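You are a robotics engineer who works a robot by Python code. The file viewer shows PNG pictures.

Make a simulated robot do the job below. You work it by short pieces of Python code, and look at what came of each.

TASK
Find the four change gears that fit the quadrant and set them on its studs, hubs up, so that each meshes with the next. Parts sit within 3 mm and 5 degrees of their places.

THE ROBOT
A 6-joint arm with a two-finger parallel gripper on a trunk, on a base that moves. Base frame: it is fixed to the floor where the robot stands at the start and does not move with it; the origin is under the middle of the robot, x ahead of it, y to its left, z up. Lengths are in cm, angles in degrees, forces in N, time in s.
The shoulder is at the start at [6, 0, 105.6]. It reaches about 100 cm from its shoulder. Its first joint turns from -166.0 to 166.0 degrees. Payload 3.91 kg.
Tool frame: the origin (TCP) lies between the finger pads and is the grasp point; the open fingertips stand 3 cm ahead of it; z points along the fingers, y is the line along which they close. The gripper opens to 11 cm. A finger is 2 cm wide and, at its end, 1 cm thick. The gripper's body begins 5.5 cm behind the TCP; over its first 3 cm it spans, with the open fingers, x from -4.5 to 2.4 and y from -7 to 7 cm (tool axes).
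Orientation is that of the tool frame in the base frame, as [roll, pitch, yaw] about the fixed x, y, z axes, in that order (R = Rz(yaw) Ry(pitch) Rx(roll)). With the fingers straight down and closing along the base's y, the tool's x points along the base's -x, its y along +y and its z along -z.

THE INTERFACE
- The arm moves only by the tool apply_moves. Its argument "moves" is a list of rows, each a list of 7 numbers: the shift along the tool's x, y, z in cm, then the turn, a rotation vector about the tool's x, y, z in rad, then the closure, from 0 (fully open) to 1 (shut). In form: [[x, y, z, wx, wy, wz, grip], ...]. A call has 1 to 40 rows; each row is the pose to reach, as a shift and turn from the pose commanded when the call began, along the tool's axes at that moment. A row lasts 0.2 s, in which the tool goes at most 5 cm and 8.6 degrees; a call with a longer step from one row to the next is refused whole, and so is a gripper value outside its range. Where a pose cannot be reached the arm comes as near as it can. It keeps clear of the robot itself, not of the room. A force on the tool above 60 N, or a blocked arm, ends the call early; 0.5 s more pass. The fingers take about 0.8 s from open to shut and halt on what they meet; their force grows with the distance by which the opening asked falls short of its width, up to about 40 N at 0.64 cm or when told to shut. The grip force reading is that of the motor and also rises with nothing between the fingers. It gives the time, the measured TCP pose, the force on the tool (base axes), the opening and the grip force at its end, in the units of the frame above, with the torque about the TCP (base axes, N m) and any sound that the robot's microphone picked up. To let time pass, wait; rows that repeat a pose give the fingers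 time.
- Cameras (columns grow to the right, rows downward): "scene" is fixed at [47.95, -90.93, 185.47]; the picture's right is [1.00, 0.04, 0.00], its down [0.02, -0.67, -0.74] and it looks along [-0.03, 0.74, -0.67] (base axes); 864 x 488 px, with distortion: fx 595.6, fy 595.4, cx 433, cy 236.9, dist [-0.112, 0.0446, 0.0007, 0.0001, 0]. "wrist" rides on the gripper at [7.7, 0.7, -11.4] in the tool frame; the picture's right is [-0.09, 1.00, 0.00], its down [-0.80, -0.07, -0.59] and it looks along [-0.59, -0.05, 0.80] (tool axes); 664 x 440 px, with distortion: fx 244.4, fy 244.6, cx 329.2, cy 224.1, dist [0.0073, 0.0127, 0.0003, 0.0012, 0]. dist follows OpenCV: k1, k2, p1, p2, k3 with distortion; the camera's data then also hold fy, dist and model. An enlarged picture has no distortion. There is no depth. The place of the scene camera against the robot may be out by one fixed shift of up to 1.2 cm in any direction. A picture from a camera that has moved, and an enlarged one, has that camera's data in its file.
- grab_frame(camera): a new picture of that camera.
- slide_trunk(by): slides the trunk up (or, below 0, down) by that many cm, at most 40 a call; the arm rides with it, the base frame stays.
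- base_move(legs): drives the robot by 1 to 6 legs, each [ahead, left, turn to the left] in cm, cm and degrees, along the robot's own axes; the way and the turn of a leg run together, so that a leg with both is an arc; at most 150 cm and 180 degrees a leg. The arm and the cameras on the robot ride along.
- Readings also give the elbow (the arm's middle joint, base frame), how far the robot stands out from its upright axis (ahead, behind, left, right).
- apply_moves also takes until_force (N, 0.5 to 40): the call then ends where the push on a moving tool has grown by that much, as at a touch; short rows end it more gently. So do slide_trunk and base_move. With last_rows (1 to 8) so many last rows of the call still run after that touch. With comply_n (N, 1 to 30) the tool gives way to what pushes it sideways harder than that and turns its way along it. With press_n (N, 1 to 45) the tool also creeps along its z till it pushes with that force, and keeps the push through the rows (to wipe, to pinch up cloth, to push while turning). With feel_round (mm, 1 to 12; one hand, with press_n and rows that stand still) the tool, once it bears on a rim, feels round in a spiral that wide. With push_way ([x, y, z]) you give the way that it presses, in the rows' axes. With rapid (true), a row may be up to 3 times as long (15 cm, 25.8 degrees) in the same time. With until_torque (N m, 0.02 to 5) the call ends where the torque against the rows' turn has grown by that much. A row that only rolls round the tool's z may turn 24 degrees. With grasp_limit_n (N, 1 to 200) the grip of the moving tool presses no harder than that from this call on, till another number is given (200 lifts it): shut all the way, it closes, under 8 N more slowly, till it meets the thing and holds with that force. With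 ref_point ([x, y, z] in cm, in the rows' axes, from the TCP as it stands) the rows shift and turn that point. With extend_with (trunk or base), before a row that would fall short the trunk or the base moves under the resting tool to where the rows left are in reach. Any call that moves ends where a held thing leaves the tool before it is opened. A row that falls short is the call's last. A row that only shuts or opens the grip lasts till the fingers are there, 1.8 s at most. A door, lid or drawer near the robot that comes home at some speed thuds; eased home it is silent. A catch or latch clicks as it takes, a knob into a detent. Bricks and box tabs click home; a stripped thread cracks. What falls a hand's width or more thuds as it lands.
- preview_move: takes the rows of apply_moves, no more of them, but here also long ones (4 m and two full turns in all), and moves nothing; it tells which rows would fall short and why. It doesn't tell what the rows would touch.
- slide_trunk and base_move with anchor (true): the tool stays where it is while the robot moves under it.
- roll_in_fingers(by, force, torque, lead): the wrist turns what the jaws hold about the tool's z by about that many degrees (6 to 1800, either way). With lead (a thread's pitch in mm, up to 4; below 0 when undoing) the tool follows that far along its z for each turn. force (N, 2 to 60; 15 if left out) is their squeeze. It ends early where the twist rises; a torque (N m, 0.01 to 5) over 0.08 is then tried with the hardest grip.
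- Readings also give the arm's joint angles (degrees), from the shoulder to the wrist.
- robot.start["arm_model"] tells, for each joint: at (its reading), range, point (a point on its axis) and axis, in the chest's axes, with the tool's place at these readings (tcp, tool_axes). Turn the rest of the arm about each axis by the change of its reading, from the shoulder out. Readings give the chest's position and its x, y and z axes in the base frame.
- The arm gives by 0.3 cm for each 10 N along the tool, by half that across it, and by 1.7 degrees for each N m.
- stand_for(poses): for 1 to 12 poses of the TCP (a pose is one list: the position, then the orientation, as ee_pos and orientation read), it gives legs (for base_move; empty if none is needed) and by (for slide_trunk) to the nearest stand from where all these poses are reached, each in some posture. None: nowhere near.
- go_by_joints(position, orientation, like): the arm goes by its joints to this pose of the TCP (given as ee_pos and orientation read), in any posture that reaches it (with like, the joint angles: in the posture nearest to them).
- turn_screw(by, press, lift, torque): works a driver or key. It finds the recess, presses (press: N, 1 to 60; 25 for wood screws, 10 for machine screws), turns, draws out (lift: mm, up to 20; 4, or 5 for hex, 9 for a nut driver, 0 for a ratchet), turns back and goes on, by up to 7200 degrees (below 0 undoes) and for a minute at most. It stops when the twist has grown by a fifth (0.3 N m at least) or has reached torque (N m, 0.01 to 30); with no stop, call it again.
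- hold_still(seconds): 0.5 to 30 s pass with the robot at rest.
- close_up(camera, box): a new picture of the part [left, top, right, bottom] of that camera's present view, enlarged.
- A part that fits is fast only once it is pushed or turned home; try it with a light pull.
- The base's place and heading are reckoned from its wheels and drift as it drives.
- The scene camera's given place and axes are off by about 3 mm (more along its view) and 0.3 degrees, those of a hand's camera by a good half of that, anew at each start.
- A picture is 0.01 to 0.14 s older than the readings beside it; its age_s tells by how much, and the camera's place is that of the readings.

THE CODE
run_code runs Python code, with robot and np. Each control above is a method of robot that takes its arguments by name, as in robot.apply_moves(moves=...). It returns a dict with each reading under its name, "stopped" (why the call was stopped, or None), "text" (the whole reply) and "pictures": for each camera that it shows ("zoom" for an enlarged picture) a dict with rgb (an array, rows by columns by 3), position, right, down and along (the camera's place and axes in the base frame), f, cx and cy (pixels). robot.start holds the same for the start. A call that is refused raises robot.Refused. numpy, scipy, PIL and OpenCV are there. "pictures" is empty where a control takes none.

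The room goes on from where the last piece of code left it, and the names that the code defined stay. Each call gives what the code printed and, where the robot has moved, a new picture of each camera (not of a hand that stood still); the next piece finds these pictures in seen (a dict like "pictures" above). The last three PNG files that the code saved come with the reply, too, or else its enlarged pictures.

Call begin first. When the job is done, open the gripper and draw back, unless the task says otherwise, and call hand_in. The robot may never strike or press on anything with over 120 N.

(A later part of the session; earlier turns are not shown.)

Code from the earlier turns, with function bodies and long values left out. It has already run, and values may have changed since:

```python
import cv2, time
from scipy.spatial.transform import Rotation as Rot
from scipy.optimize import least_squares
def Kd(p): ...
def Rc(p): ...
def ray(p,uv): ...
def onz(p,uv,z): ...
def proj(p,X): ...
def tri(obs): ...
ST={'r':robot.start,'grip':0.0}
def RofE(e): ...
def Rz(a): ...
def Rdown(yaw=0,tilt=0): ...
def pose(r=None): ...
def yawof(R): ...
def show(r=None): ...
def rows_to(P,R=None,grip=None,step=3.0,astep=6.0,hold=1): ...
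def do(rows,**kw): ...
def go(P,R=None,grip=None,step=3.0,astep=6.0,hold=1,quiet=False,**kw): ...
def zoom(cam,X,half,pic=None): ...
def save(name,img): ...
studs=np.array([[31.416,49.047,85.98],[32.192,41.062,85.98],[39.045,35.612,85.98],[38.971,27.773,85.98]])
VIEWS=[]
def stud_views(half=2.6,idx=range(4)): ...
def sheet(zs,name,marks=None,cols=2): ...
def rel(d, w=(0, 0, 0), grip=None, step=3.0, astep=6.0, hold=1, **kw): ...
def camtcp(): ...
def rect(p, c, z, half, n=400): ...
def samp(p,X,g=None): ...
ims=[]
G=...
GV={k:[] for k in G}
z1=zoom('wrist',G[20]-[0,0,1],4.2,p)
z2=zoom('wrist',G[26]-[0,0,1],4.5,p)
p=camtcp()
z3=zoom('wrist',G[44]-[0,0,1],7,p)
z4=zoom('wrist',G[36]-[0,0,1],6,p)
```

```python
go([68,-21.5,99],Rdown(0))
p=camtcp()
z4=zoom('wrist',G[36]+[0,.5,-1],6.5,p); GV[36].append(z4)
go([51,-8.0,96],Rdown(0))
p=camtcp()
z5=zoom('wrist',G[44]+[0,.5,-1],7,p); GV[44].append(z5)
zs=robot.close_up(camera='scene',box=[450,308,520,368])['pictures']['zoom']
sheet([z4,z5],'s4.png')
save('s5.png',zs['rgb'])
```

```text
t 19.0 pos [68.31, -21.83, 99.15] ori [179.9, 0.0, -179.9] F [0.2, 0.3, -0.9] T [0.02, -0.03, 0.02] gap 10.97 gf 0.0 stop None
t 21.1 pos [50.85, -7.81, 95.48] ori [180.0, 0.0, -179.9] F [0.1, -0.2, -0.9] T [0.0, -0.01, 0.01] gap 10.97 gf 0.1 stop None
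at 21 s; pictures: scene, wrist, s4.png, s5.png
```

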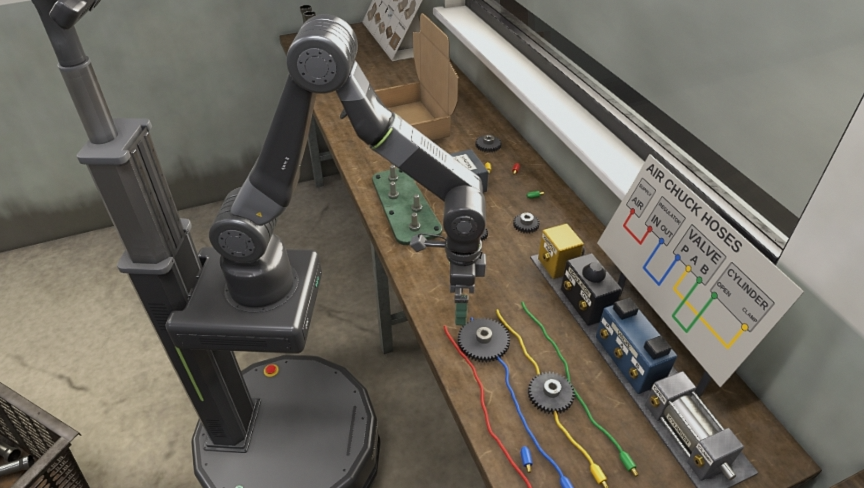

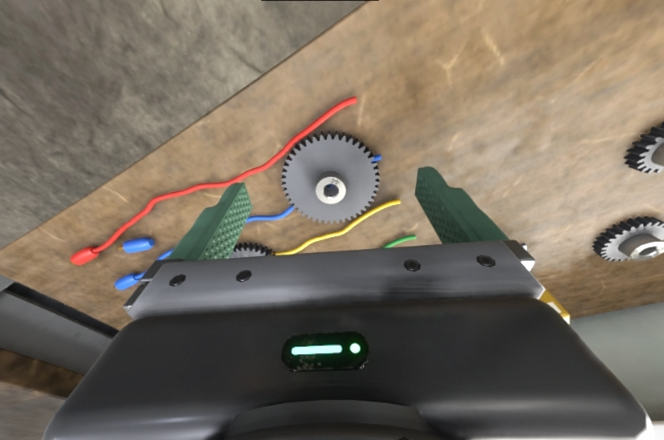

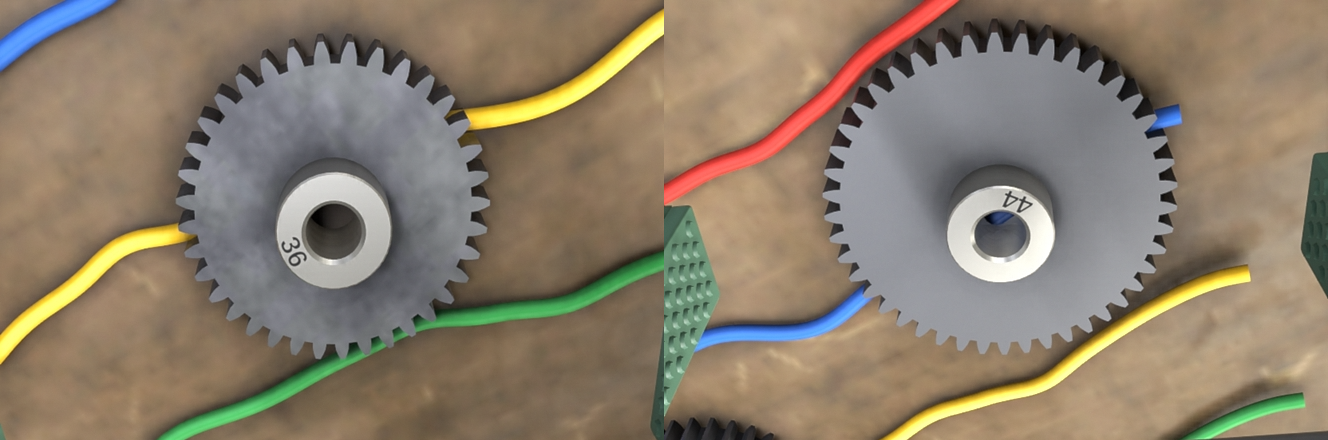

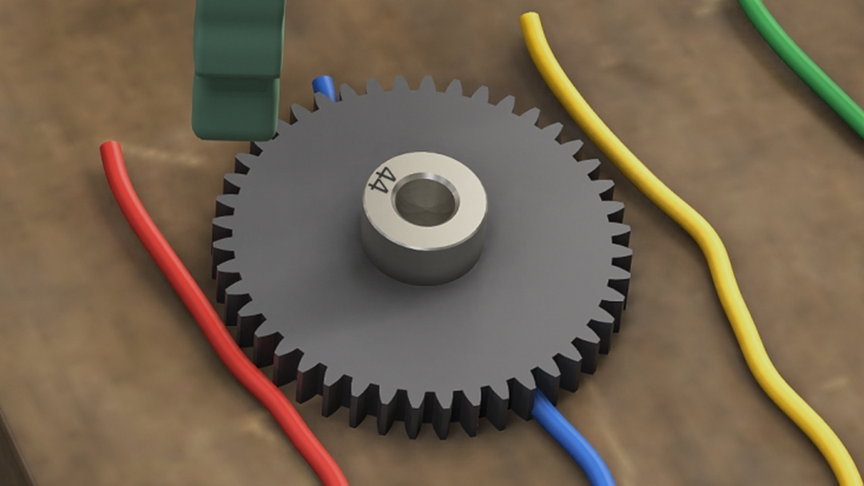

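```python
from scipy.ndimage import map_coordinates
M=0.25
SH=dict(rh=1.67,hh=1.6,rb=0.9,wp=0.16,wt=0.07,wr=0.19,dr=1.25,da=1.0)
def gear_pts(N,sh=SH):
    # local frame: origin at centre of the top face of the toothed disc; tooth 0 along +x. returns pts, normals, kind
    rp=M*N/2; ra=rp+M*sh['da']; rr=rp-M*sh['dr']
    P=[];Nn=[];Kd_=[]
    base=[((ra,0),(1,0),0),((rp+0.13,(sh['wp']+sh['wt'])/2+0.005),(0.4,0.92),1),((rp+0.13,-(sh['wp']+sh['wt'])/2-0.005),(0.4,-0.92),1),
          ((rp,sh['wp']),(0.3,0.95),2),((rp,-sh['wp']),(0.3,-0.95),2),((rp-0.17,sh['wr']),(0.1,1),3),((rp-0.17,-sh['wr']),(0.1,-1),3)]
    a=np.pi/N
    base.append(((rr*np.cos(a),rr*np.sin(a)),(np.cos(a),np.sin(a)),4))
    bp=np.array([b[0] for b in base]);bn=np.array([b[1] for b in base]);bk=[b[2] for b in base]
    for k in range(N):
        t=2*np.pi*k/N; c,s=np.cos(t),np.sin(t); Rm=np.array([[c,-s],[s,c]])
        P.append(np.c_[bp@Rm.T,np.zeros(len(bp))]);Nn.append(np.c_[bn@Rm.T,np.zeros(len(bp))]);Kd_+=bk
    t=np.linspace(0,2*np.pi,72,endpoint=False); e=np.c_[np.cos(t),np.sin(t),0*t]
    P.append(e*sh['rh']+[0,0,sh['hh']]);Nn.append(e);Kd_+=[5]*72
    P.append(e*sh['rb']+[0,0,sh['hh']]);Nn.append(e);Kd_+=[6]*72
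    return np.vstack(P),np.vstack(Nn),np.array(Kd_)
def gR(q): return Rot.from_rotvec(np.radians([q[4],q[5],0])).as_matrix()@Rz(q[3])
def gworld(q,P): return P@gR(q).T+q[:3]
def greenmask(p):
    im=cv2.GaussianBlur(p['rgb'].astype(np.float32),(0,0),2)
    m=(im[...,1]>im[...,0]*1.22+4)&(im[...,1]>im[...,2]*1.05)
    return m
def edges(p,X,Nw,rng_px,col=None):
    if '_g' not in p:
        p['_g']=cv2.GaussianBlur(p['rgb'].astype(np.float32),(0,0),0.9)
    g=p['_g'];H,W=g.shape[:2]
    u=proj(p,X)
    T=np.cross(Nw,[0,0,1.]) if col is None else col
    t=proj(p,X+0.01*T)-u; t/=np.linalg.norm(t,axis=1)[:,None]
    n=np.c_[t[:,1],-t[:,0]]
    n*=np.sign(((proj(p,X+0.01*Nw)-u)*n).sum(1))[:,None]
    s=np.arange(-rng_px-1,rng_px+1.01,0.5)
    Q=u[:,None,:]+n[:,None,:]*s[None,:,None]
    v=np.stack([map_coordinates(g[...,c],[Q[...,1],Q[...,0]],order=1,mode='nearest') for c in range(3)],-1)
    gr=np.linalg.norm(v[:,2:]-v[:,:-2],axis=2); sm=s[1:-1]
    w=gr*np.exp(-0.5*(sm/(rng_px*1.0))**2)
    j=w[:,1:-1].argmax(1)+1; i=np.arange(len(j))
    a,b,c=gr[i,j-1],gr[i,j],gr[i,j+1]
    off=np.clip(0.5*(a-c)/np.minimum(a-2*b+c,-1e-6),-1,1)*0.5
    e=u+n*(sm[j]+off)[:,None]
    ok=(b>4)&(b>=a)&(b>=c)&(u[:,0]>3)&(u[:,0]<W-4)&(u[:,1]>3)&(u[:,1]<H-4)
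    return e,n,ok,b
def phase_scan(p,N,q):
    if '_g' not in p: p['_g']=cv2.GaussianBlur(p['rgb'].astype(np.float32),(0,0),0.9)
    P,Nn,K=gear_pts(N); m=(K<=4); best=[]
    g=p['_g']
    for ph in np.linspace(0,360/N,24,endpoint=False):
        qq=q.copy();qq[3]=ph
        a=proj(p,gworld(qq,P[m]+0.04*Nn[m]));b=proj(p,gworld(qq,P[m]-0.04*Nn[m]))
        d=np.stack([map_coordinates(g[...,c],[a[:,1],a[:,0]],order=1,mode='nearest')-map_coordinates(g[...,c],[b[:,1],b[:,0]],order=1,mode='nearest') for c in range(3)],-1)
        best.append((np.sqrt(np.linalg.norm(d,axis=1)).mean(),ph))
    return max(best)[1]
def fit_gear(p,N,q0,free=(0,1,2,3),scan=True,rngs=(0.12,0.08,0.05,0.04),mask=None,kinds=None,verbose=False):
    q=np.array(q0,float); free=list(free)
    if scan: q[3]=phase_scan(p,N,q)
    P,Nn,K=gear_pts(N)
    sc=p['f']/((q[:3]-p['position'])@p['along'])
    for rg in rngs:
        X=gworld(q,P);Nw=Nn@gR(q).T
        e,n,ok,b=edges(p,X,Nw,max(2,rg*sc))
        if kinds is not None: ok&=np.isin(K,kinds)
        if mask is not None:
            ei=np.clip(np.round(e).astype(int),0,[mask.shape[1]-1,mask.shape[0]-1]); ok&=~mask[ei[:,1],ei[:,0]]
        def res(x):
            qq=q.copy();qq[free]=x
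            return ((proj(p,gworld(qq,P[ok]))-e[ok])*n[ok]).sum(1)
        s=least_squares(res,q[free],loss='soft_l1',f_scale=0.5); q[free]=s.x
    rr=res(s.x)
    if verbose: print('  resid by kind (cm, + = model outside):',{int(k):(round(float(np.median(rr[K[ok]==k]))/sc,3),int((K[ok]==k).sum())) for k in np.unique(K[ok])},'mad px',round(float(np.median(np.abs(rr))),2))
    return q
def draw_gear(p,N,q,im=None,col=(255,0,0)):
    im=p['rgb'].copy() if im is None else im
    P,_,_=gear_pts(N)
    for u in proj(p,gworld(np.array(q),P)):
        if np.all(np.abs(u)<5000): cv2.circle(im,(int(round(u[0]*8)),int(round(u[1]*8))),6,col,-1,cv2.LINE_AA,3)
    return im
def sheet2(ims,name,cols=2): sheet([{'rgb':i} for i in ims],name,cols=cols)
print(tri([(GV[44][0],(349,229)),(GV[44][1],(337,233))]))
print(tri([(GV[44][0],(349,229)),(zs,(425,200))]),tri([(GV[44][1],(337,233)),(zs,(425,200))]))
ims=[]
for N,p,uv in [(20,GV[20][0],(353,226)),(26,GV[26][0],(357,241)),(44,GV[44][0],(349,229)),(44,GV[44][1],(337,233)),(36,GV[36][1],(334,230))]:
    c=onz(p,uv,83.1); q=np.r_[c[:2],81.5,0,0,0]
    q=fit_gear(p,N,q); q=fit_gear(p,N,q,verbose=True); print(N,q)
    q2=fit_gear(p,N,q,free=range(6),scan=False); print('   ',q2)
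    ims.append(draw_gear(p,N,q))
sheet2(ims,'s6.png')
```

```text
(array([56.631, -7.948, 82.307]), [np.float64(0.06441408963904141), np.float64(0.06441408963904231)])
(array([56.452, -8.033, 82.416]), [np.float64(0.15082198125335594), np.float64(0.1508219812533545)]) (array([56.432, -7.945, 82.394]), [np.float64(0.15174164373662072), np.float64(0.1517416437366344)])
  resid by kind (cm, + = model outside): {0: (np.float64(0.005), 13), 1: (np.float64(-0.005), 28), 2: (np.float64(-0.012), 30), 3: (np.float64(-0.01), 36), 4: (np.float64(-0.004), 15), 5: (np.float64(0.015), 44), 6: (np.float64(-0.04), 10)} mad px 0.55
20 [55.721 27.123 81.302  7.804  0.     0.   ]
    [55.706 27.123 81.406  7.797 -0.451  0.771]
  resid by kind (cm, + = model outside): {0: (np.float64(0.01), 24), 1: (np.float64(-0.004), 44), 2: (np.float64(-0.012), 38), 3: (np.float64(-0.013), 36), 4: (np.float64(-0.002), 20), 5: (np.float64(0.01), 40), 6: (np.float64(-0.021), 35)} mad px 0.5
26 [68.911 31.597 81.338  6.097  0.     0.   ]
    [68.921 31.601 81.316  6.029 -0.046 -0.306]
  resid by kind (cm, + = model outside): {0: (np.float64(0.019), 28), 1: (np.float64(-0.004), 80), 2: (np.float64(-0.016), 70), 3: (np.float64(-0.033), 45), 4: (np.float64(0.002), 38), 5: (np.float64(0.015), 63), 6: (np.float64(-0.033), 45)} mad px 0.47
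44 [56.533 -8.03  81.445  4.901  0.     0.   ]
    [56.533 -8.028 81.439  4.85  -0.55  -0.081]
  resid by kind (cm, + = model outside): {0: (np.float64(0.016), 32), 1: (np.float64(-0.004), 80), 2: (np.float64(-0.014), 65), 3: (np.float64(-0.031), 45), 4: (np.float64(0.001), 40), 5: (np.float64(0.012), 52), 6: (np.float64(-0.02), 30)} mad px 0.4
44 [56.379 -7.895 81.373  4.985  0.     0.   ]
    [56.384 -7.894 81.362  4.938 -0.213 -0.161]
  resid by kind (cm, + = model outside): {0: (np.float64(0.015), 22), 1: (np.float64(-0.004), 58), 2: (np.float64(-0.014), 61), 3: (np.float64(-0.028), 35), 4: (np.float64(0.004), 31), 5: (np.float64(0.014), 41), 6: (np.float64(-0.032), 30)} mad px 0.47
36 [ 69.888 -21.343  81.33    9.664   0.      0.   ]
    [ 69.91  -21.344  81.265   9.587  -0.319  -0.799]
at 21 s; pictures: s6.png
```

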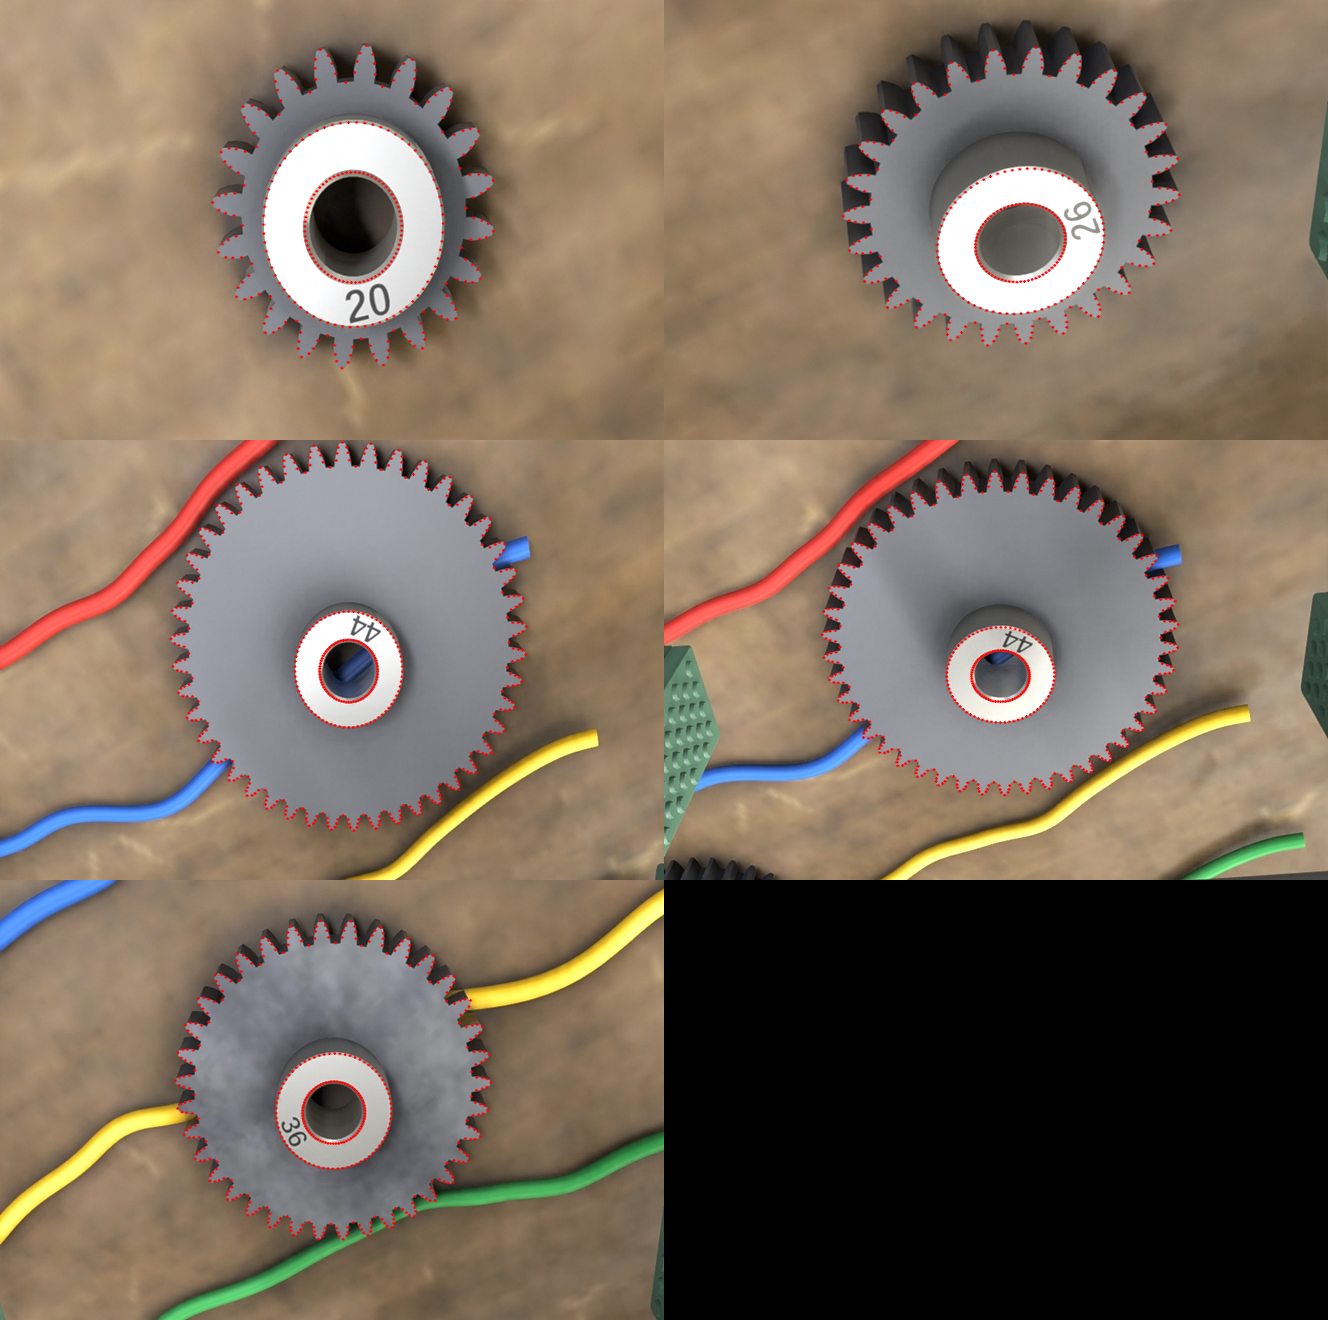

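```python
SH.update(rh=1.657,rb=0.93,wp=0.174,wr=0.215,wt=0.064,da=0.95)
QS=dict(rt=0.60,zt=85.93,rc=1.36,zc=82.3)
TH=np.linspace(0,2*np.pi,48,endpoint=False); EE=np.c_[np.cos(TH),np.sin(TH),0*TH]
def sedges(p,X,Nw,rng_px):
    # bright inside -> dark outside, on min channel
    if '_m' not in p: p['_m']=cv2.GaussianBlur(p['rgb'].astype(np.float32)[...,[0,2]].mean(2),(0,0),1.0)
    g=p['_m'];H,W=g.shape
    u=proj(p,X); t=proj(p,X+0.01*np.cross(Nw,[0,0,1.]))-u; t/=np.linalg.norm(t,axis=1)[:,None]
    n=np.c_[t[:,1],-t[:,0]]; n*=np.sign(((proj(p,X+0.01*Nw)-u)*n).sum(1))[:,None]
    s=np.arange(-rng_px-1,rng_px+1.01,0.5); Q=u[:,None,:]+n[:,None,:]*s[None,:,None]
    v=map_coordinates(g,[Q[...,1],Q[...,0]],order=1,mode='nearest')
    gr=v[:,:-2]-v[:,2:]; sm=s[1:-1]
    j=(gr*np.exp(-0.5*(sm/rng_px)**2))[:,1:-1].argmax(1)+1;i=np.arange(len(j))
    a,b,c=gr[i,j-1],gr[i,j],gr[i,j+1]
    off=np.clip(0.5*(a-c)/np.minimum(a-2*b+c,-1e-6),-1,1)*0.5
    e=u+n*(sm[j]+off)[:,None]
    ok=(b>5)&(b>=a)&(b>=c)&(u[:,0]>3)&(u[:,0]<W-4)&(u[:,1]>3)&(u[:,1]<H-4)
    return e,n,ok
def collar_vis(p,c,qs):
    X=np.r_[c[:2],qs['zc']]+EE*qs['rc']; o=np.array(p['position']); vis=np.ones(len(X),bool)
    for z in np.linspace(qs['zc'],86,12):
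        Y=X+(o-X)*((z-X[:,2])/(o[2]-X[:,2]))[:,None]
        vis&=np.linalg.norm(Y[:,:2]-c[:2],axis=1)>0.85
    return vis
def shifted(p,d,w=None):
    q=dict(p); q['position']=np.array(p['position'])+d
    if w is not None:
        Rw=Rot.from_rotvec(np.radians(w)).as_matrix()
        for k in('right','down','along'): q[k]=Rw@np.array(p[k])
    return q
offs=-np.array([[0.04,0,0],[.28,.15,0],[.19,.09,0],[.23,.17,0],[.33,.17,0],[.19,.19,0]])
SXY=studs[:,:2].copy()
# collar height scan
for vi,i in [(0,2),(0,3),(0,0),(5,0),(5,2),(2,3)]:
    p=shifted(VIEWS[vi]['z'][i],offs[vi]); best=[]
    g=cv2.GaussianBlur(p['rgb'].astype(np.float32)[...,[0,2]].mean(2),(0,0),1.5)
    for zc in np.arange(81.6,83.0,0.03):
        for rc in np.arange(1.2,1.5,0.02):
            vis=collar_vis(p,SXY[i],dict(zc=zc,rc=rc)); c=np.r_[SXY[i],zc]
            best.append(((samp(p,c+EE*(rc-.03),g)-samp(p,c+EE*(rc+.03),g))[vis].mean(),zc,rc))
    print(vi,i,max(best))
```

```text
0 2 (np.float32(96.23), np.float64(82.26000000000002), np.float64(1.3800000000000001))
0 3 (np.float32(61.933483), np.float64(82.23000000000002), np.float64(1.4000000000000001))
0 0 (np.float32(85.886536), np.float64(82.32000000000002), np.float64(1.4000000000000001))
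5 0 (np.float32(46.15411), np.float64(82.20000000000002), np.float64(1.3800000000000001))
5 2 (np.float32(90.259796), np.float64(82.26000000000002), np.float64(1.3800000000000001))
2 3 (np.float32(88.546616), np.float64(82.17000000000002), np.float64(1.3800000000000001))
at 21 s; pictures: none, as the robot has not moved
```

```python
QS.update(zc=82.25,rc=1.385)
def stud_X(c,qs,vis=None):
    return np.vstack([np.r_[c[:2],qs['zt']]+EE*qs['rt'],np.r_[c[:2],qs['zc']]+EE*qs['rc']])
E2=np.vstack([EE,EE])
rots=np.zeros((len(VIEWS),3))
nv=len(VIEWS)
for rg in (0.12,0.07,0.05,0.04):
    obs=[]
    for vi,V in enumerate(VIEWS):
        for i,z in V['z'].items():
            sedges(z,stud_X(SXY[i],QS),E2,2)
            p=shifted(z,offs[vi],rots[vi]); sc=p['f']/((studs[i]-p['position'])@p['along'])
            e,n,ok=sedges(p,stud_X(SXY[i],QS),E2,rg*sc)
            ok[48:]&=collar_vis(p,SXY[i],QS)
            if (vi,i)==(5,3): ok[:48]=False
            obs.append((vi,i,z,e,n,ok,sc))
    def unpack(x):
        return x[:8].reshape(4,2),dict(rt=x[8],zt=x[9],rc=x[10],zc=x[11]),x[12:12+3*nv].reshape(-1,3),x[12+3*nv:].reshape(-1,3)
    def res(x):
        s,qs,of,ro=unpack(x); out=[]
        for vi,i,z,e,n,ok,sc in obs:
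            out.append(((proj(shifted(z,of[vi],ro[vi]),stud_X(s[i],qs)[ok])-e[ok])*n[ok]).sum(1)/sc/0.02)
        out.append(of.ravel()/0.12); out.append(ro.ravel()/0.12)
        return np.concatenate(out)
    x0=np.r_[SXY.ravel(),QS['rt'],QS['zt'],QS['rc'],QS['zc'],offs.ravel(),rots.ravel()]
    s=least_squares(res,x0,loss='soft_l1',f_scale=1.0,max_nfev=30)
    SXY,QS,offs,rots=unpack(s.x)
print(SXY,QS,offs,rots,np.median(np.abs(s.fun))*0.02,sep='\n')
print(np.linalg.norm(np.diff(SXY,axis=0),axis=1))
ims=[]
for vi,i,z,e,n,ok,sc in obs[:4]+obs[-6:-2]:
    im=z['rgb'].copy()
    for u in proj(shifted(z,offs[vi],rots[vi]),stud_X(SXY[i],QS))[ok]: cv2.circle(im,(int(u[0]*8),int(u[1]*8)),10,(255,0,0),-1,cv2.LINE_AA,3)
    ims.append(im)
sheet2(ims[:6],'s7.png',3)
```

```text
[[31.657 49.215]
 [32.428 41.186]
 [39.349 35.679]
 [39.278 27.834]]
{'rt': np.float64(0.6176236717414614), 'zt': np.float64(85.75726495722188), 'rc': np.float64(1.3949291608957348), 'zc': np.float64(82.05227533388752)}
[[ 0.11   0.16  -0.072]
 [-0.079 -0.011  0.106]
 [ 0.025  0.05   0.077]
 [ 0.01  -0.039 -0.047]
 [-0.095 -0.035  0.041]
 [ 0.025 -0.069 -0.102]]
[[-0.147 -0.169 -0.007]
 [-0.053 -0.101 -0.033]
 [ 0.072 -0.072  0.053]
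 [-0.086 -0.078  0.003]
 [-0.104 -0.026  0.104]
 [-0.04  -0.073 -0.124]]
0.004886873652475733
[8.067 8.844 7.845]
at 21 s; pictures: s7.png
```

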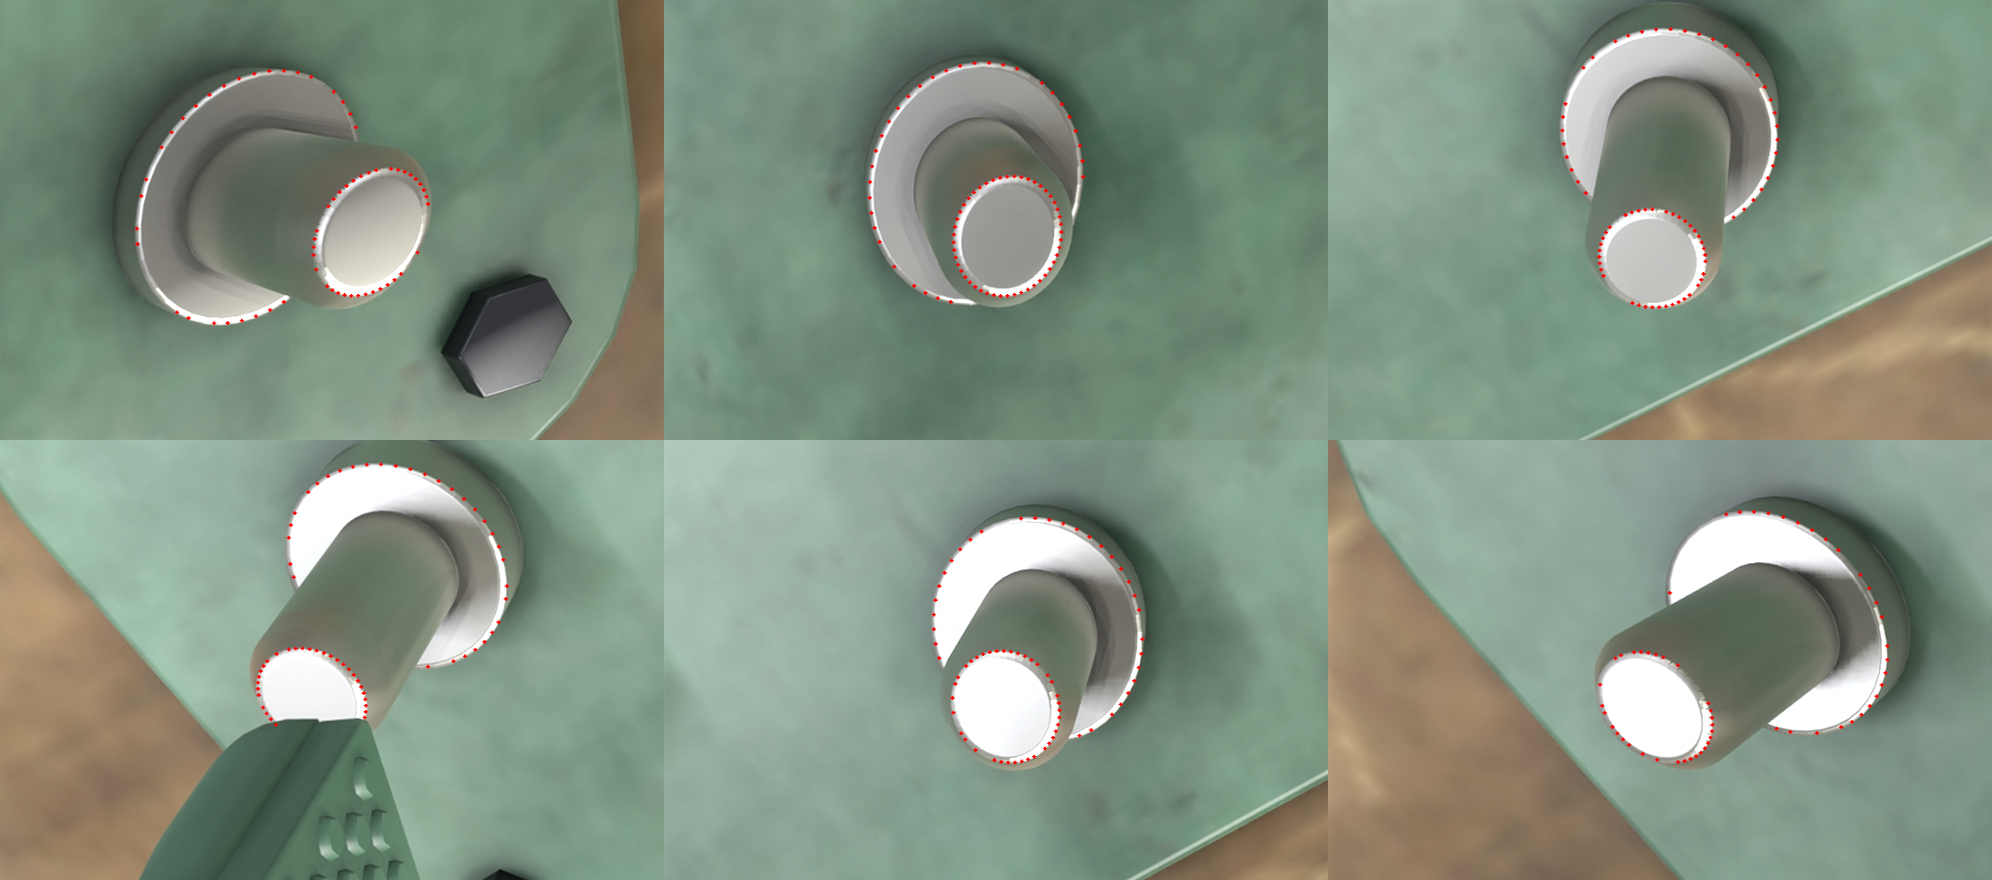

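```python
studs=np.c_[SXY,np.full(4,85.8)]
GQ={20:np.array([55.72,27.12,81.35,7.8,0,0]),26:np.array([68.91,31.6,81.35,6.1,0,0]),44:np.array([56.45,-7.96,81.4,4.95,0,0]),36:np.array([69.89,-21.34,81.35,9.66,0,0])}
CAM=np.array([7.7,0.8,-11.37])
RCT=None
def toolframe(p):
    # tool pose consistent with the camera's given pose
    R=Rc(p)@RCT.T
    return np.array(p['position'])-R@CAM,R
Ms=[V['tcp'][1].T@Rc(V['full']) for V in VIEWS]
RCT=Rot.from_matrix(Ms).mean().as_matrix(); print(RCT)
print(np.mean([V['tcp'][1].T@(V['full']['position']-V['tcp'][0]) for V in VIEWS],axis=0))
def look_gear(N,q0,half=None,free=(0,1,2,3),scan=True,name='g.png',full=None,twice=True):
    p=full or camtcp(); half=half or (M*(N/2+1)*1.2+0.3)
    z=zoom('wrist',q0[:3],half,p); mk=cv2.dilate(greenmask(z).astype(np.uint8),np.ones((7,7),np.uint8))>0
    q=np.array(q0,float)
    if scan:
        # coarse search on the hub top ring
        sedges(z,q[:3]+EE,EE,2); g=cv2.GaussianBlur(z['_m'],(0,0),2); best=[]
        for dx in np.arange(-.8,.81,.06):
            for dy in np.arange(-.8,.81,.06):
                c=q[:3]+[dx,dy,SH['hh']]
                v=samp(z,np.stack([c+EE*1.55,c+EE*1.76,c+EE*1.03,c+EE*.75]),g)
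                best.append((np.sqrt(np.abs(v[0]-v[1])).mean()+0.5*np.sqrt(np.abs(v[2]-v[3])).mean(),dx,dy))
        b=max(best); q[0]+=b[1];q[1]+=b[2]
        q=fit_gear(z,N,q,free=(0,1,2),scan=False,mask=mk,kinds=[5,6])
        q=fit_gear(z,N,q,free=free,mask=mk)
    q=fit_gear(z,N,q,free=free,mask=mk,scan=scan,verbose=True)
    if name: save(name,draw_gear(z,N,q))
    return q,z
go([56.45,-7.96,88.5],Rdown(0),grip=0.45,hold=3)
q,z=look_gear(44,GQ[44]); P,R=toolframe(z); print(q,'in tool',R.T@(q[:3]-P),P)
```

```text
[[-0.089 -0.8   -0.593]
 [ 0.996 -0.072 -0.053]
 [-0.    -0.596  0.803]]
[  7.731   0.857 -11.353]
t 22.4 pos [56.73, -7.8, 88.77] ori [179.9, 0.2, 179.9] F [-0.1, 0.2, 1.1] T [-0.02, 0.02, -0.03] gap 6.09 gf 0.1 stop None
  resid by kind (cm, + = model outside): {0: (np.float64(0.002), 3), 1: (np.float64(0.006), 6), 2: (np.float64(-0.0), 4), 3: (np.float64(-0.015), 8), 4: (np.float64(0.007), 2), 5: (np.float64(0.005), 8), 6: (np.float64(-0.01), 19)} mad px 0.34
[56.292 -8.512 80.582  6.609  0.     0.   ] in tool [ 0.318 -0.708  8.309] [56.598 -7.804 88.892]
at 23 s; pictures: scene, wrist, g.png
```

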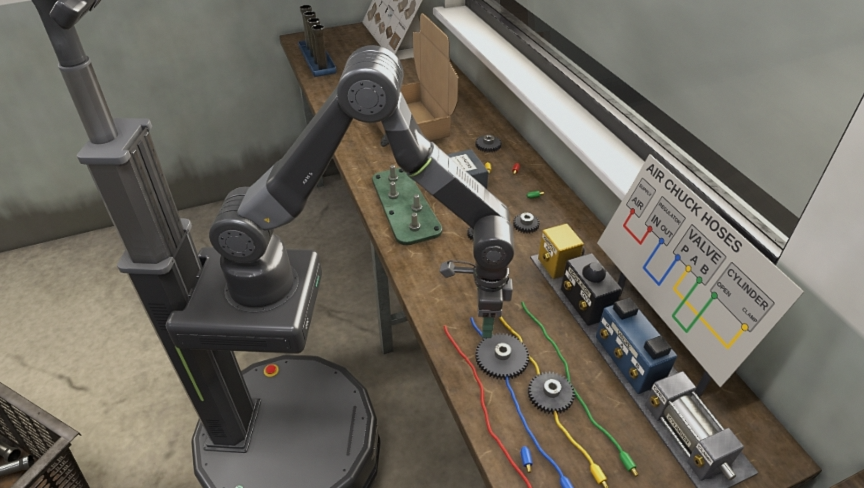

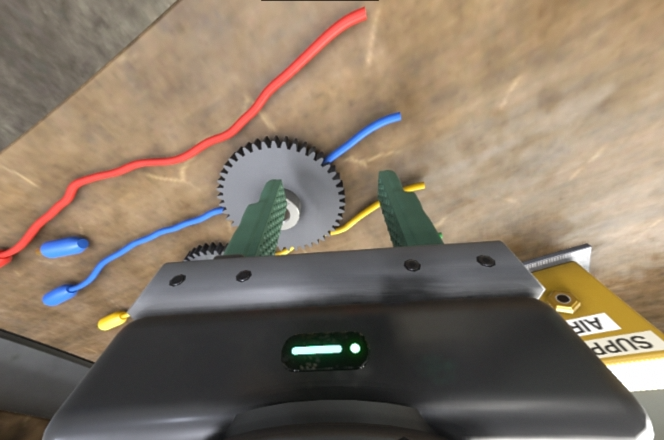

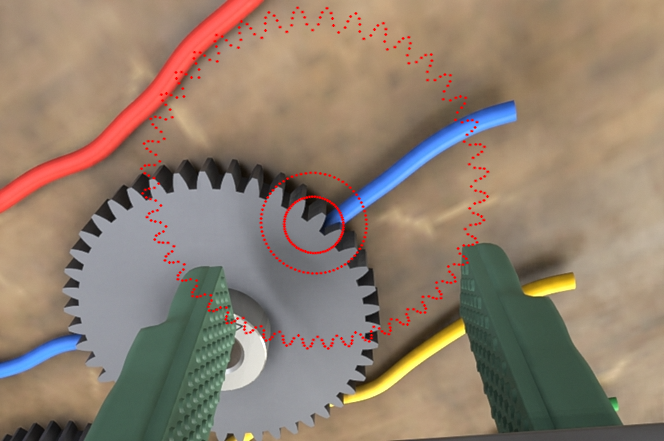

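```python
print(ST['r']['text'])
r=go([56.45,-9,96],Rdown(0),grip=0.45)
print(r['text'])
za=robot.close_up(camera='scene',box=[440,300,600,420])['pictures']['zoom']
r=robot.hold_still(seconds=2); ST['r']=r; print(r['text'])
zb=robot.close_up(camera='scene',box=[440,300,600,420])['pictures']['zoom']
print(np.abs(za['rgb'].astype(int)-zb['rgb']).mean())
```

```text
clock: 22.4
ee_pos: [56.73, -7.8, 88.77]
orientation: [179.9, 0.2, 179.9]
ft_force: [-0.1, 0.2, 1.1]
mean force: [0.58, -0.01, -0.11]
ft_torque: [-0.02, 0.02, -0.03]
finger_gap: 6.09
grip_force: 0.1
joint angles: [1.5, 47.7, 0.0, 86.8, 0.1, 45.2, -1.6]
elbow: [34.39, -0.78, 137.93]
joints allow a turn about the tool's z of: [170.0, -170.0]
trunk travel left (down, up): [-47.1, 6.9]
robot x, y, heading: [-0.12, 0.15, -0.1]
stands out: [61.5, 28.0, 28.0, 28.0]
chest position: [0.12, -0.04, 105.52]
chest axes: [[1.0, 0.0, -0.0015], [0.0, 1.0, 0.0001], [0.0015, -0.0001, 1.0]]
t 23.8 pos [56.51, -8.81, 96.01] ori [179.8, -0.3, -180.0] F [0.3, 0.4, 0.9] T [-0.01, -0.02, -0.03] gap 6.09 gf 0.1 stop None
clock: 23.8
ee_pos: [56.51, -8.81, 96.01]
orientation: [179.8, -0.3, -180.0]
ft_force: [0.3, 0.4, 0.9]
ft_torque: [-0.01, -0.02, -0.03]
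finger_gap: 6.09
grip_force: 0.1
joint angles: [2.7, 40.6, 0.0, 84.6, 0.1, 54.9, -2.7]
elbow: [30.15, -1.01, 141.36]
joints allow a turn about the tool's z of: [170.0, -170.0]
trunk travel left (down, up): [-47.1, 6.9]
robot x, y, heading: [-0.12, 0.15, -0.1]
stands out: [61.4, 28.0, 28.0, 28.0]
chest position: [0.12, -0.05, 105.52]
chest axes: [[1.0, 0.0, -0.0014], [0.0, 1.0, 0.0002], [0.0014, -0.0002, 1.0]]
clock: 25.8
ee_pos: [56.49, -8.83, 96.04]
orientation: [179.8, -0.2, -180.0]
ft_force: [-0.5, 1.1, 0.7]
mean force: [0.06, 0.11, -0.17]
ft_torque: [0.0, -0.01, 0.01]
finger_gap: 6.09
grip_force: 0.0
joint angles: [2.7, 40.6, 0.0, 84.6, 0.1, 54.9, -2.7]
elbow: [30.11, -1.16, 141.55]
trunk travel left (down, up): [-47.1, 6.9]
robot x, y, heading: [-0.12, 0.15, -0.1]
stands out: [61.4, 28.0, 28.0, 28.0]
chest position: [0.11, -0.05, 105.52]
chest axes: [[1.0, 0.0, -0.0013], [0.0, 1.0, 0.0002], [0.0013, -0.0002, 1.0]]
0.8087546994868668
at 26 s; pictures: scene, wrist, 064_zoom.png, 066_zoom.png
```

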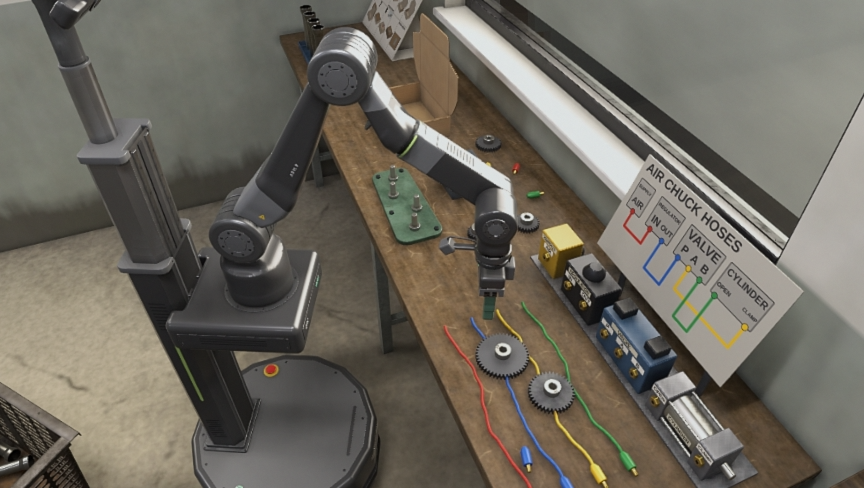

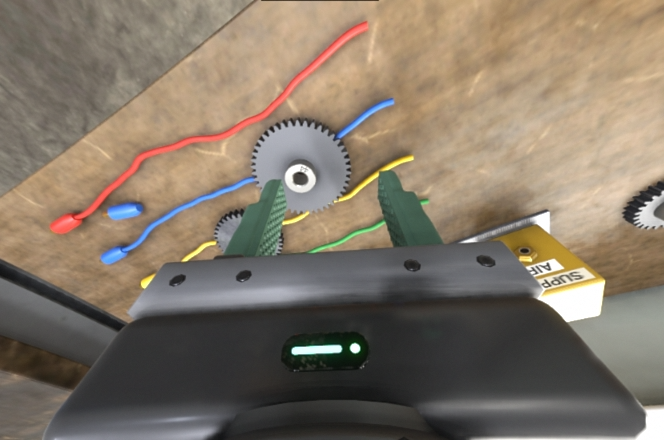

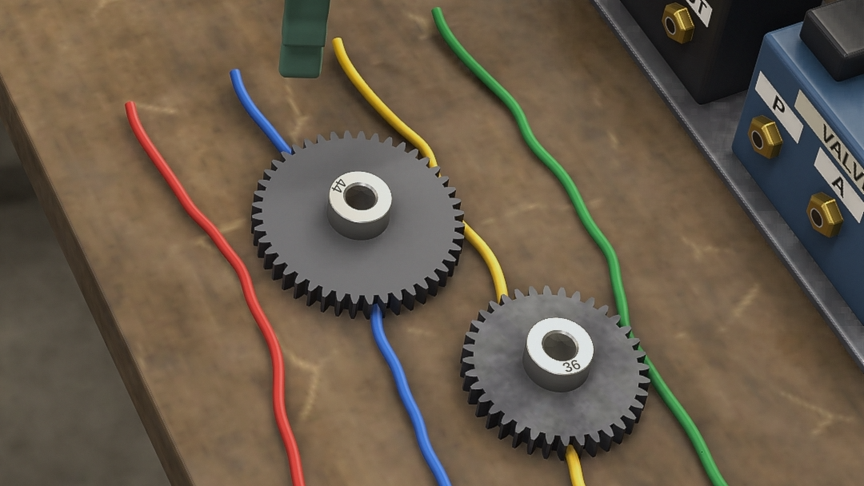

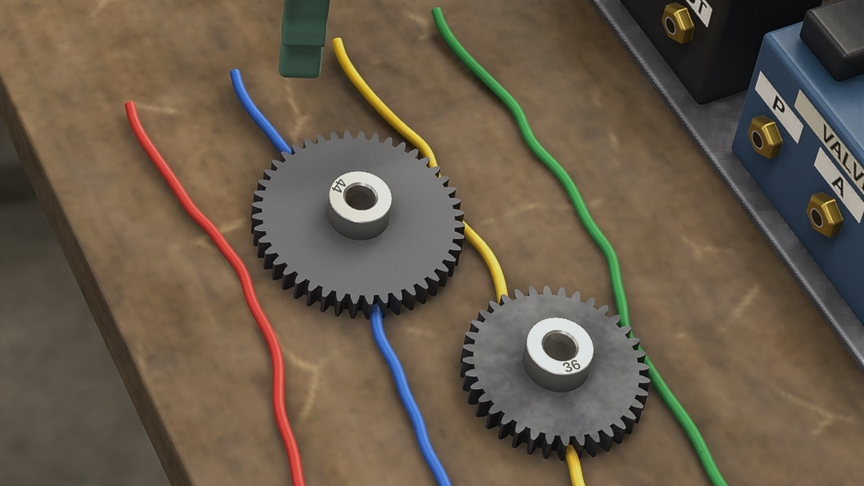

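```python
c=onz(seen['wrist'],(300,178),82.95); print(c)
go([c[0],c[1],94],Rdown(0),grip=0.4)
q,z=look_gear(44,np.r_[c[:2],81.35,0,0,0]); GQ[44]=q; print(q)
go([q[0],q[1],88.5],Rdown(0),grip=0.4,step=2,hold=2)
q,z=look_gear(44,GQ[44],name='g2.png'); P,R=toolframe(z); print(q,'in tool',R.T@(q[:3]-P),P)
```

```text
[ 60.203 -12.274  82.95 ]
t 26.7 pos [60.11, -12.44, 94.1] ori [-179.8, 0.1, -180.0] F [1.1, 0.8, -0.9] T [-0.02, -0.03, -0.06] gap 6.58 gf 0.1 stop None
  resid by kind (cm, + = model outside): {0: (np.float64(0.004), 38), 1: (np.float64(-0.002), 77), 2: (np.float64(-0.001), 76), 3: (np.float64(-0.007), 80), 4: (np.float64(0.001), 41), 5: (np.float64(-0.001), 53), 6: (np.float64(-0.002), 51)} mad px 0.11
[ 60.192 -12.323  81.362   3.445   0.      0.   ]
t 27.8 pos [60.13, -12.31, 88.4] ori [-179.5, 0.1, -180.0] F [0.4, 0.3, -0.4] T [0.02, -0.03, -0.03] gap 6.58 gf 0.1 stop None
  resid by kind (cm, + = model outside): {0: (np.float64(0.005), 31), 1: (np.float64(-0.002), 70), 2: (np.float64(-0.001), 65), 3: (np.float64(-0.007), 57), 4: (np.float64(0.001), 35), 5: (np.float64(0.001), 40), 6: (np.float64(-0.003), 54)} mad px 0.11
[ 60.25  -12.239  81.294   3.336   0.      0.   ] in tool [-0.261 -0.025  7.037] [ 59.993 -12.168  88.331]
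at 28 s; pictures: scene, wrist, g.png, g2.png
```

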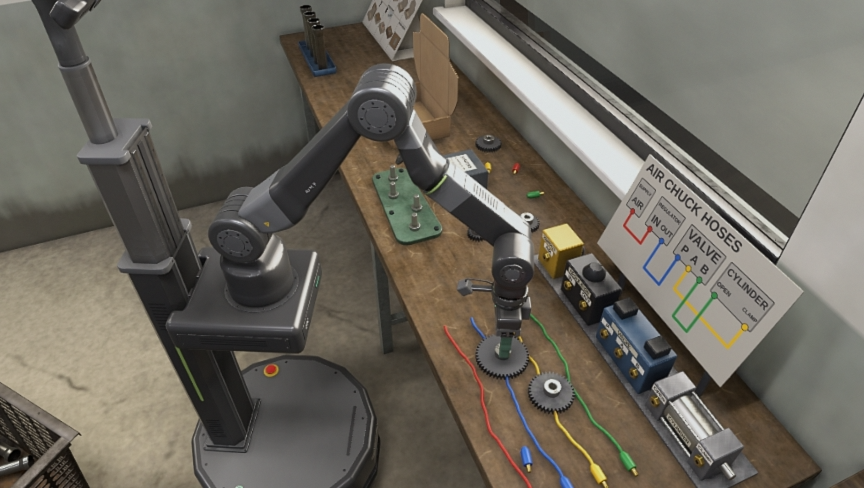

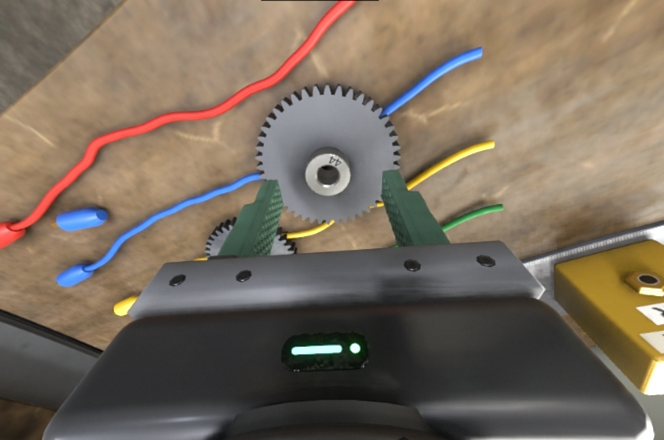

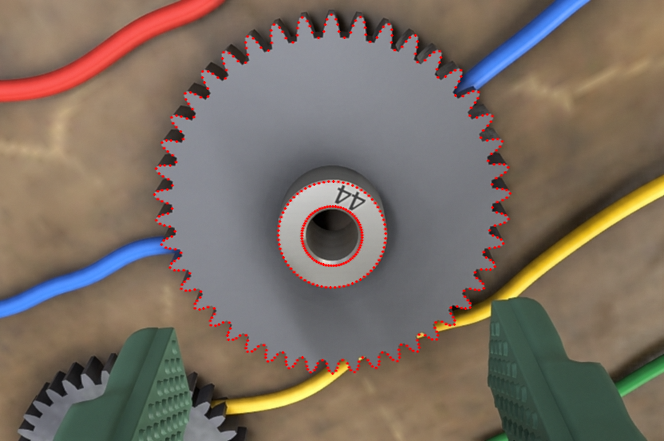

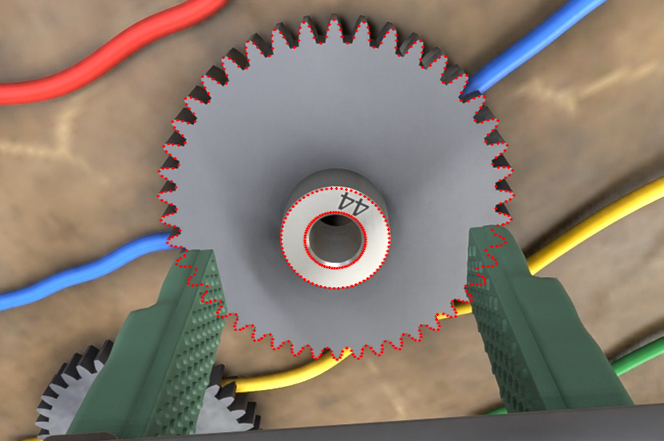

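```python
P,R=toolframe(z)
for zz in (2.8,3.0,3.2):
    o=R.T@(z['position']-P); out=[]
    for uv in [(213.5,250),(470,229)]:
        v=R.T@ray(z,uv); out.append(o+v*(zz-o[2])/v[2])
    print(zz,out,np.linalg.norm(out[0]-out[1]))
zf=robot.close_up(camera='wrist',box=[250,150,410,256])['pictures']['zoom']
r=rel([-0.2,0,3.0],step=1.0,hold=1); show(r)
q,z=look_gear(44,GQ[44],name='g2.png'); P,R=toolframe(z); print(q,'in tool',R.T@(q[:3]-P),P)
save('f.png',zf['rgb'])
```

```text
2.8 [array([ 1.003, -3.079,  2.8  ]), array([1.   , 3.561, 2.8  ])] 6.639354178429036
3.0 [array([ 0.908, -3.133,  3.   ]), array([0.906, 3.6  , 3.   ])] 6.7330641880046045
3.2 [array([ 0.814, -3.188,  3.2  ]), array([0.811, 3.639, 3.2  ])] 6.826774197580172
t 28.9 pos [60.53, -12.34, 85.47] ori [-179.5, 0.1, -180.0] F [0.2, -0.6, 0.2] T [-0.01, -0.01, -0.01] gap 6.58 gf 0.2 stop None
  resid by kind (cm, + = model outside): {0: (np.float64(0.004), 34), 1: (np.float64(-0.002), 67), 2: (np.float64(-0.002), 67), 3: (np.float64(-0.007), 59), 4: (np.float64(0.002), 33), 5: (np.float64(-0.001), 53), 6: (np.float64(-0.004), 55)} mad px 0.12
[ 60.289 -12.379  81.435   3.424   0.      0.   ] in tool [0.147 0.06  4.003] [ 60.434 -12.409  85.439]
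at 29 s; pictures: scene, wrist, g2.png, f.png
```

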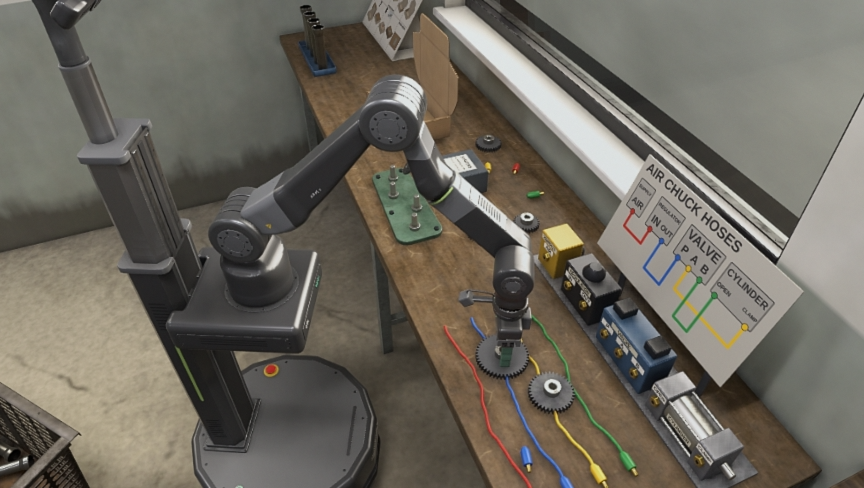

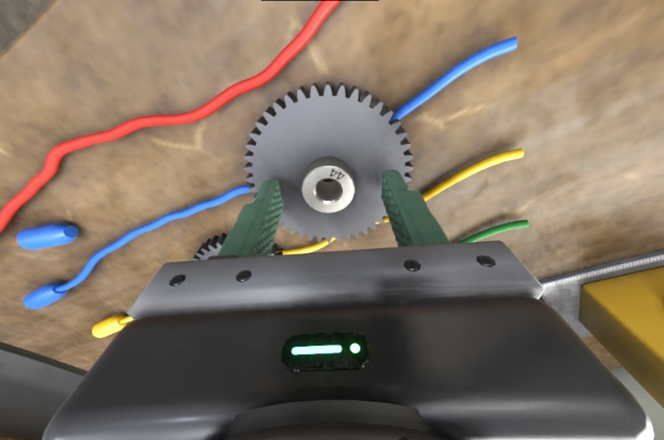

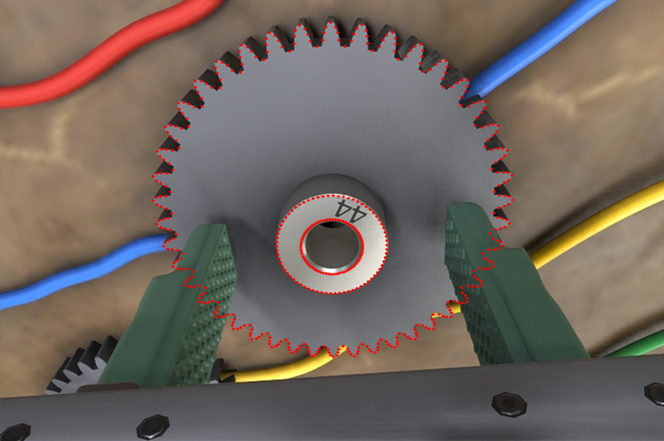

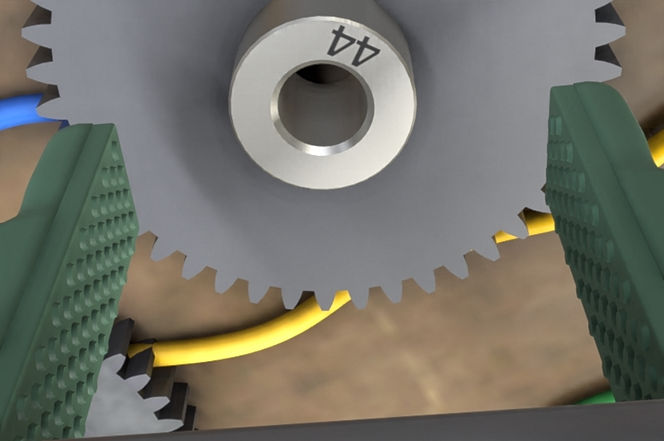

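```python
FC=np.array([-0.03,0.235,0])
r=rel([0.12,-0.17,0.3],w=(-0.3,0,0)); show(r)
r=rel([0,0,1.3],step=0.15,hold=0,until_force=4); show(r); print(r['text'])
q,z=look_gear(44,GQ[44],name='g2.png'); P,R=toolframe(z); print(q,'in tool',R.T@(q[:3]-P)-FC,P)
```

```text
t 29.5 pos [60.19, -12.55, 85.07] ori [179.9, -0.1, 180.0] F [0.8, 0.8, -0.5] T [0.0, 0.0, -0.01] gap 6.58 gf 0.0 stop None
t 31.4 pos [60.14, -12.63, 84.4] ori [180.0, -0.1, 180.0] F [0.6, 0.5, -0.2] T [-0.03, 0.0, 0.03] gap 6.58 gf 0.0 stop stopped in row 7: the force on the tool changed by as much as was asked; the commanded pose now lies on the row's line, as far along as the tool got
clock: 31.4
ee_pos: [60.14, -12.63, 84.4]
orientation: [180.0, -0.1, 180.0]
ft_force: [0.6, 0.5, -0.2]
ft_torque: [-0.03, 0.0, 0.03]
finger_gap: 6.58
grip_force: 0.0
joint angles: [6.4, 56.0, 0.0, 78.4, 0.2, 45.6, -6.5]
elbow: [38.72, -3.94, 133.64]
joints allow a turn about the tool's z of: [180.0, -160.0]
trunk travel left (down, up): [-47.1, 6.9]
robot x, y, heading: [-0.12, 0.15, -0.1]
stands out: [65.9, 28.0, 28.0, 28.0]
chest position: [0.14, -0.06, 105.52]
chest axes: [[1.0, 0.0, -0.0016], [0.0, 1.0, 0.0003], [0.0016, -0.0003, 1.0]]
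stopped in row 7: the force on the tool changed by as much as was asked; the commanded pose now lies on the row's line, as far along as the tool got
  resid by kind (cm, + = model outside): {0: (np.float64(0.005), 30), 1: (np.float64(-0.002), 57), 2: (np.float64(-0.001), 64), 3: (np.float64(-0.006), 62), 4: (np.float64(0.002), 31), 5: (np.float64(-0.0), 48), 6: (np.float64(-0.001), 57)} mad px 0.14
[ 60.303 -12.299  81.412   3.419   0.      0.   ] in tool [-0.133 -0.028  3.11 ] [ 60.147 -12.513  84.522]
at 31 s; pictures: scene, wrist, g2.png
```

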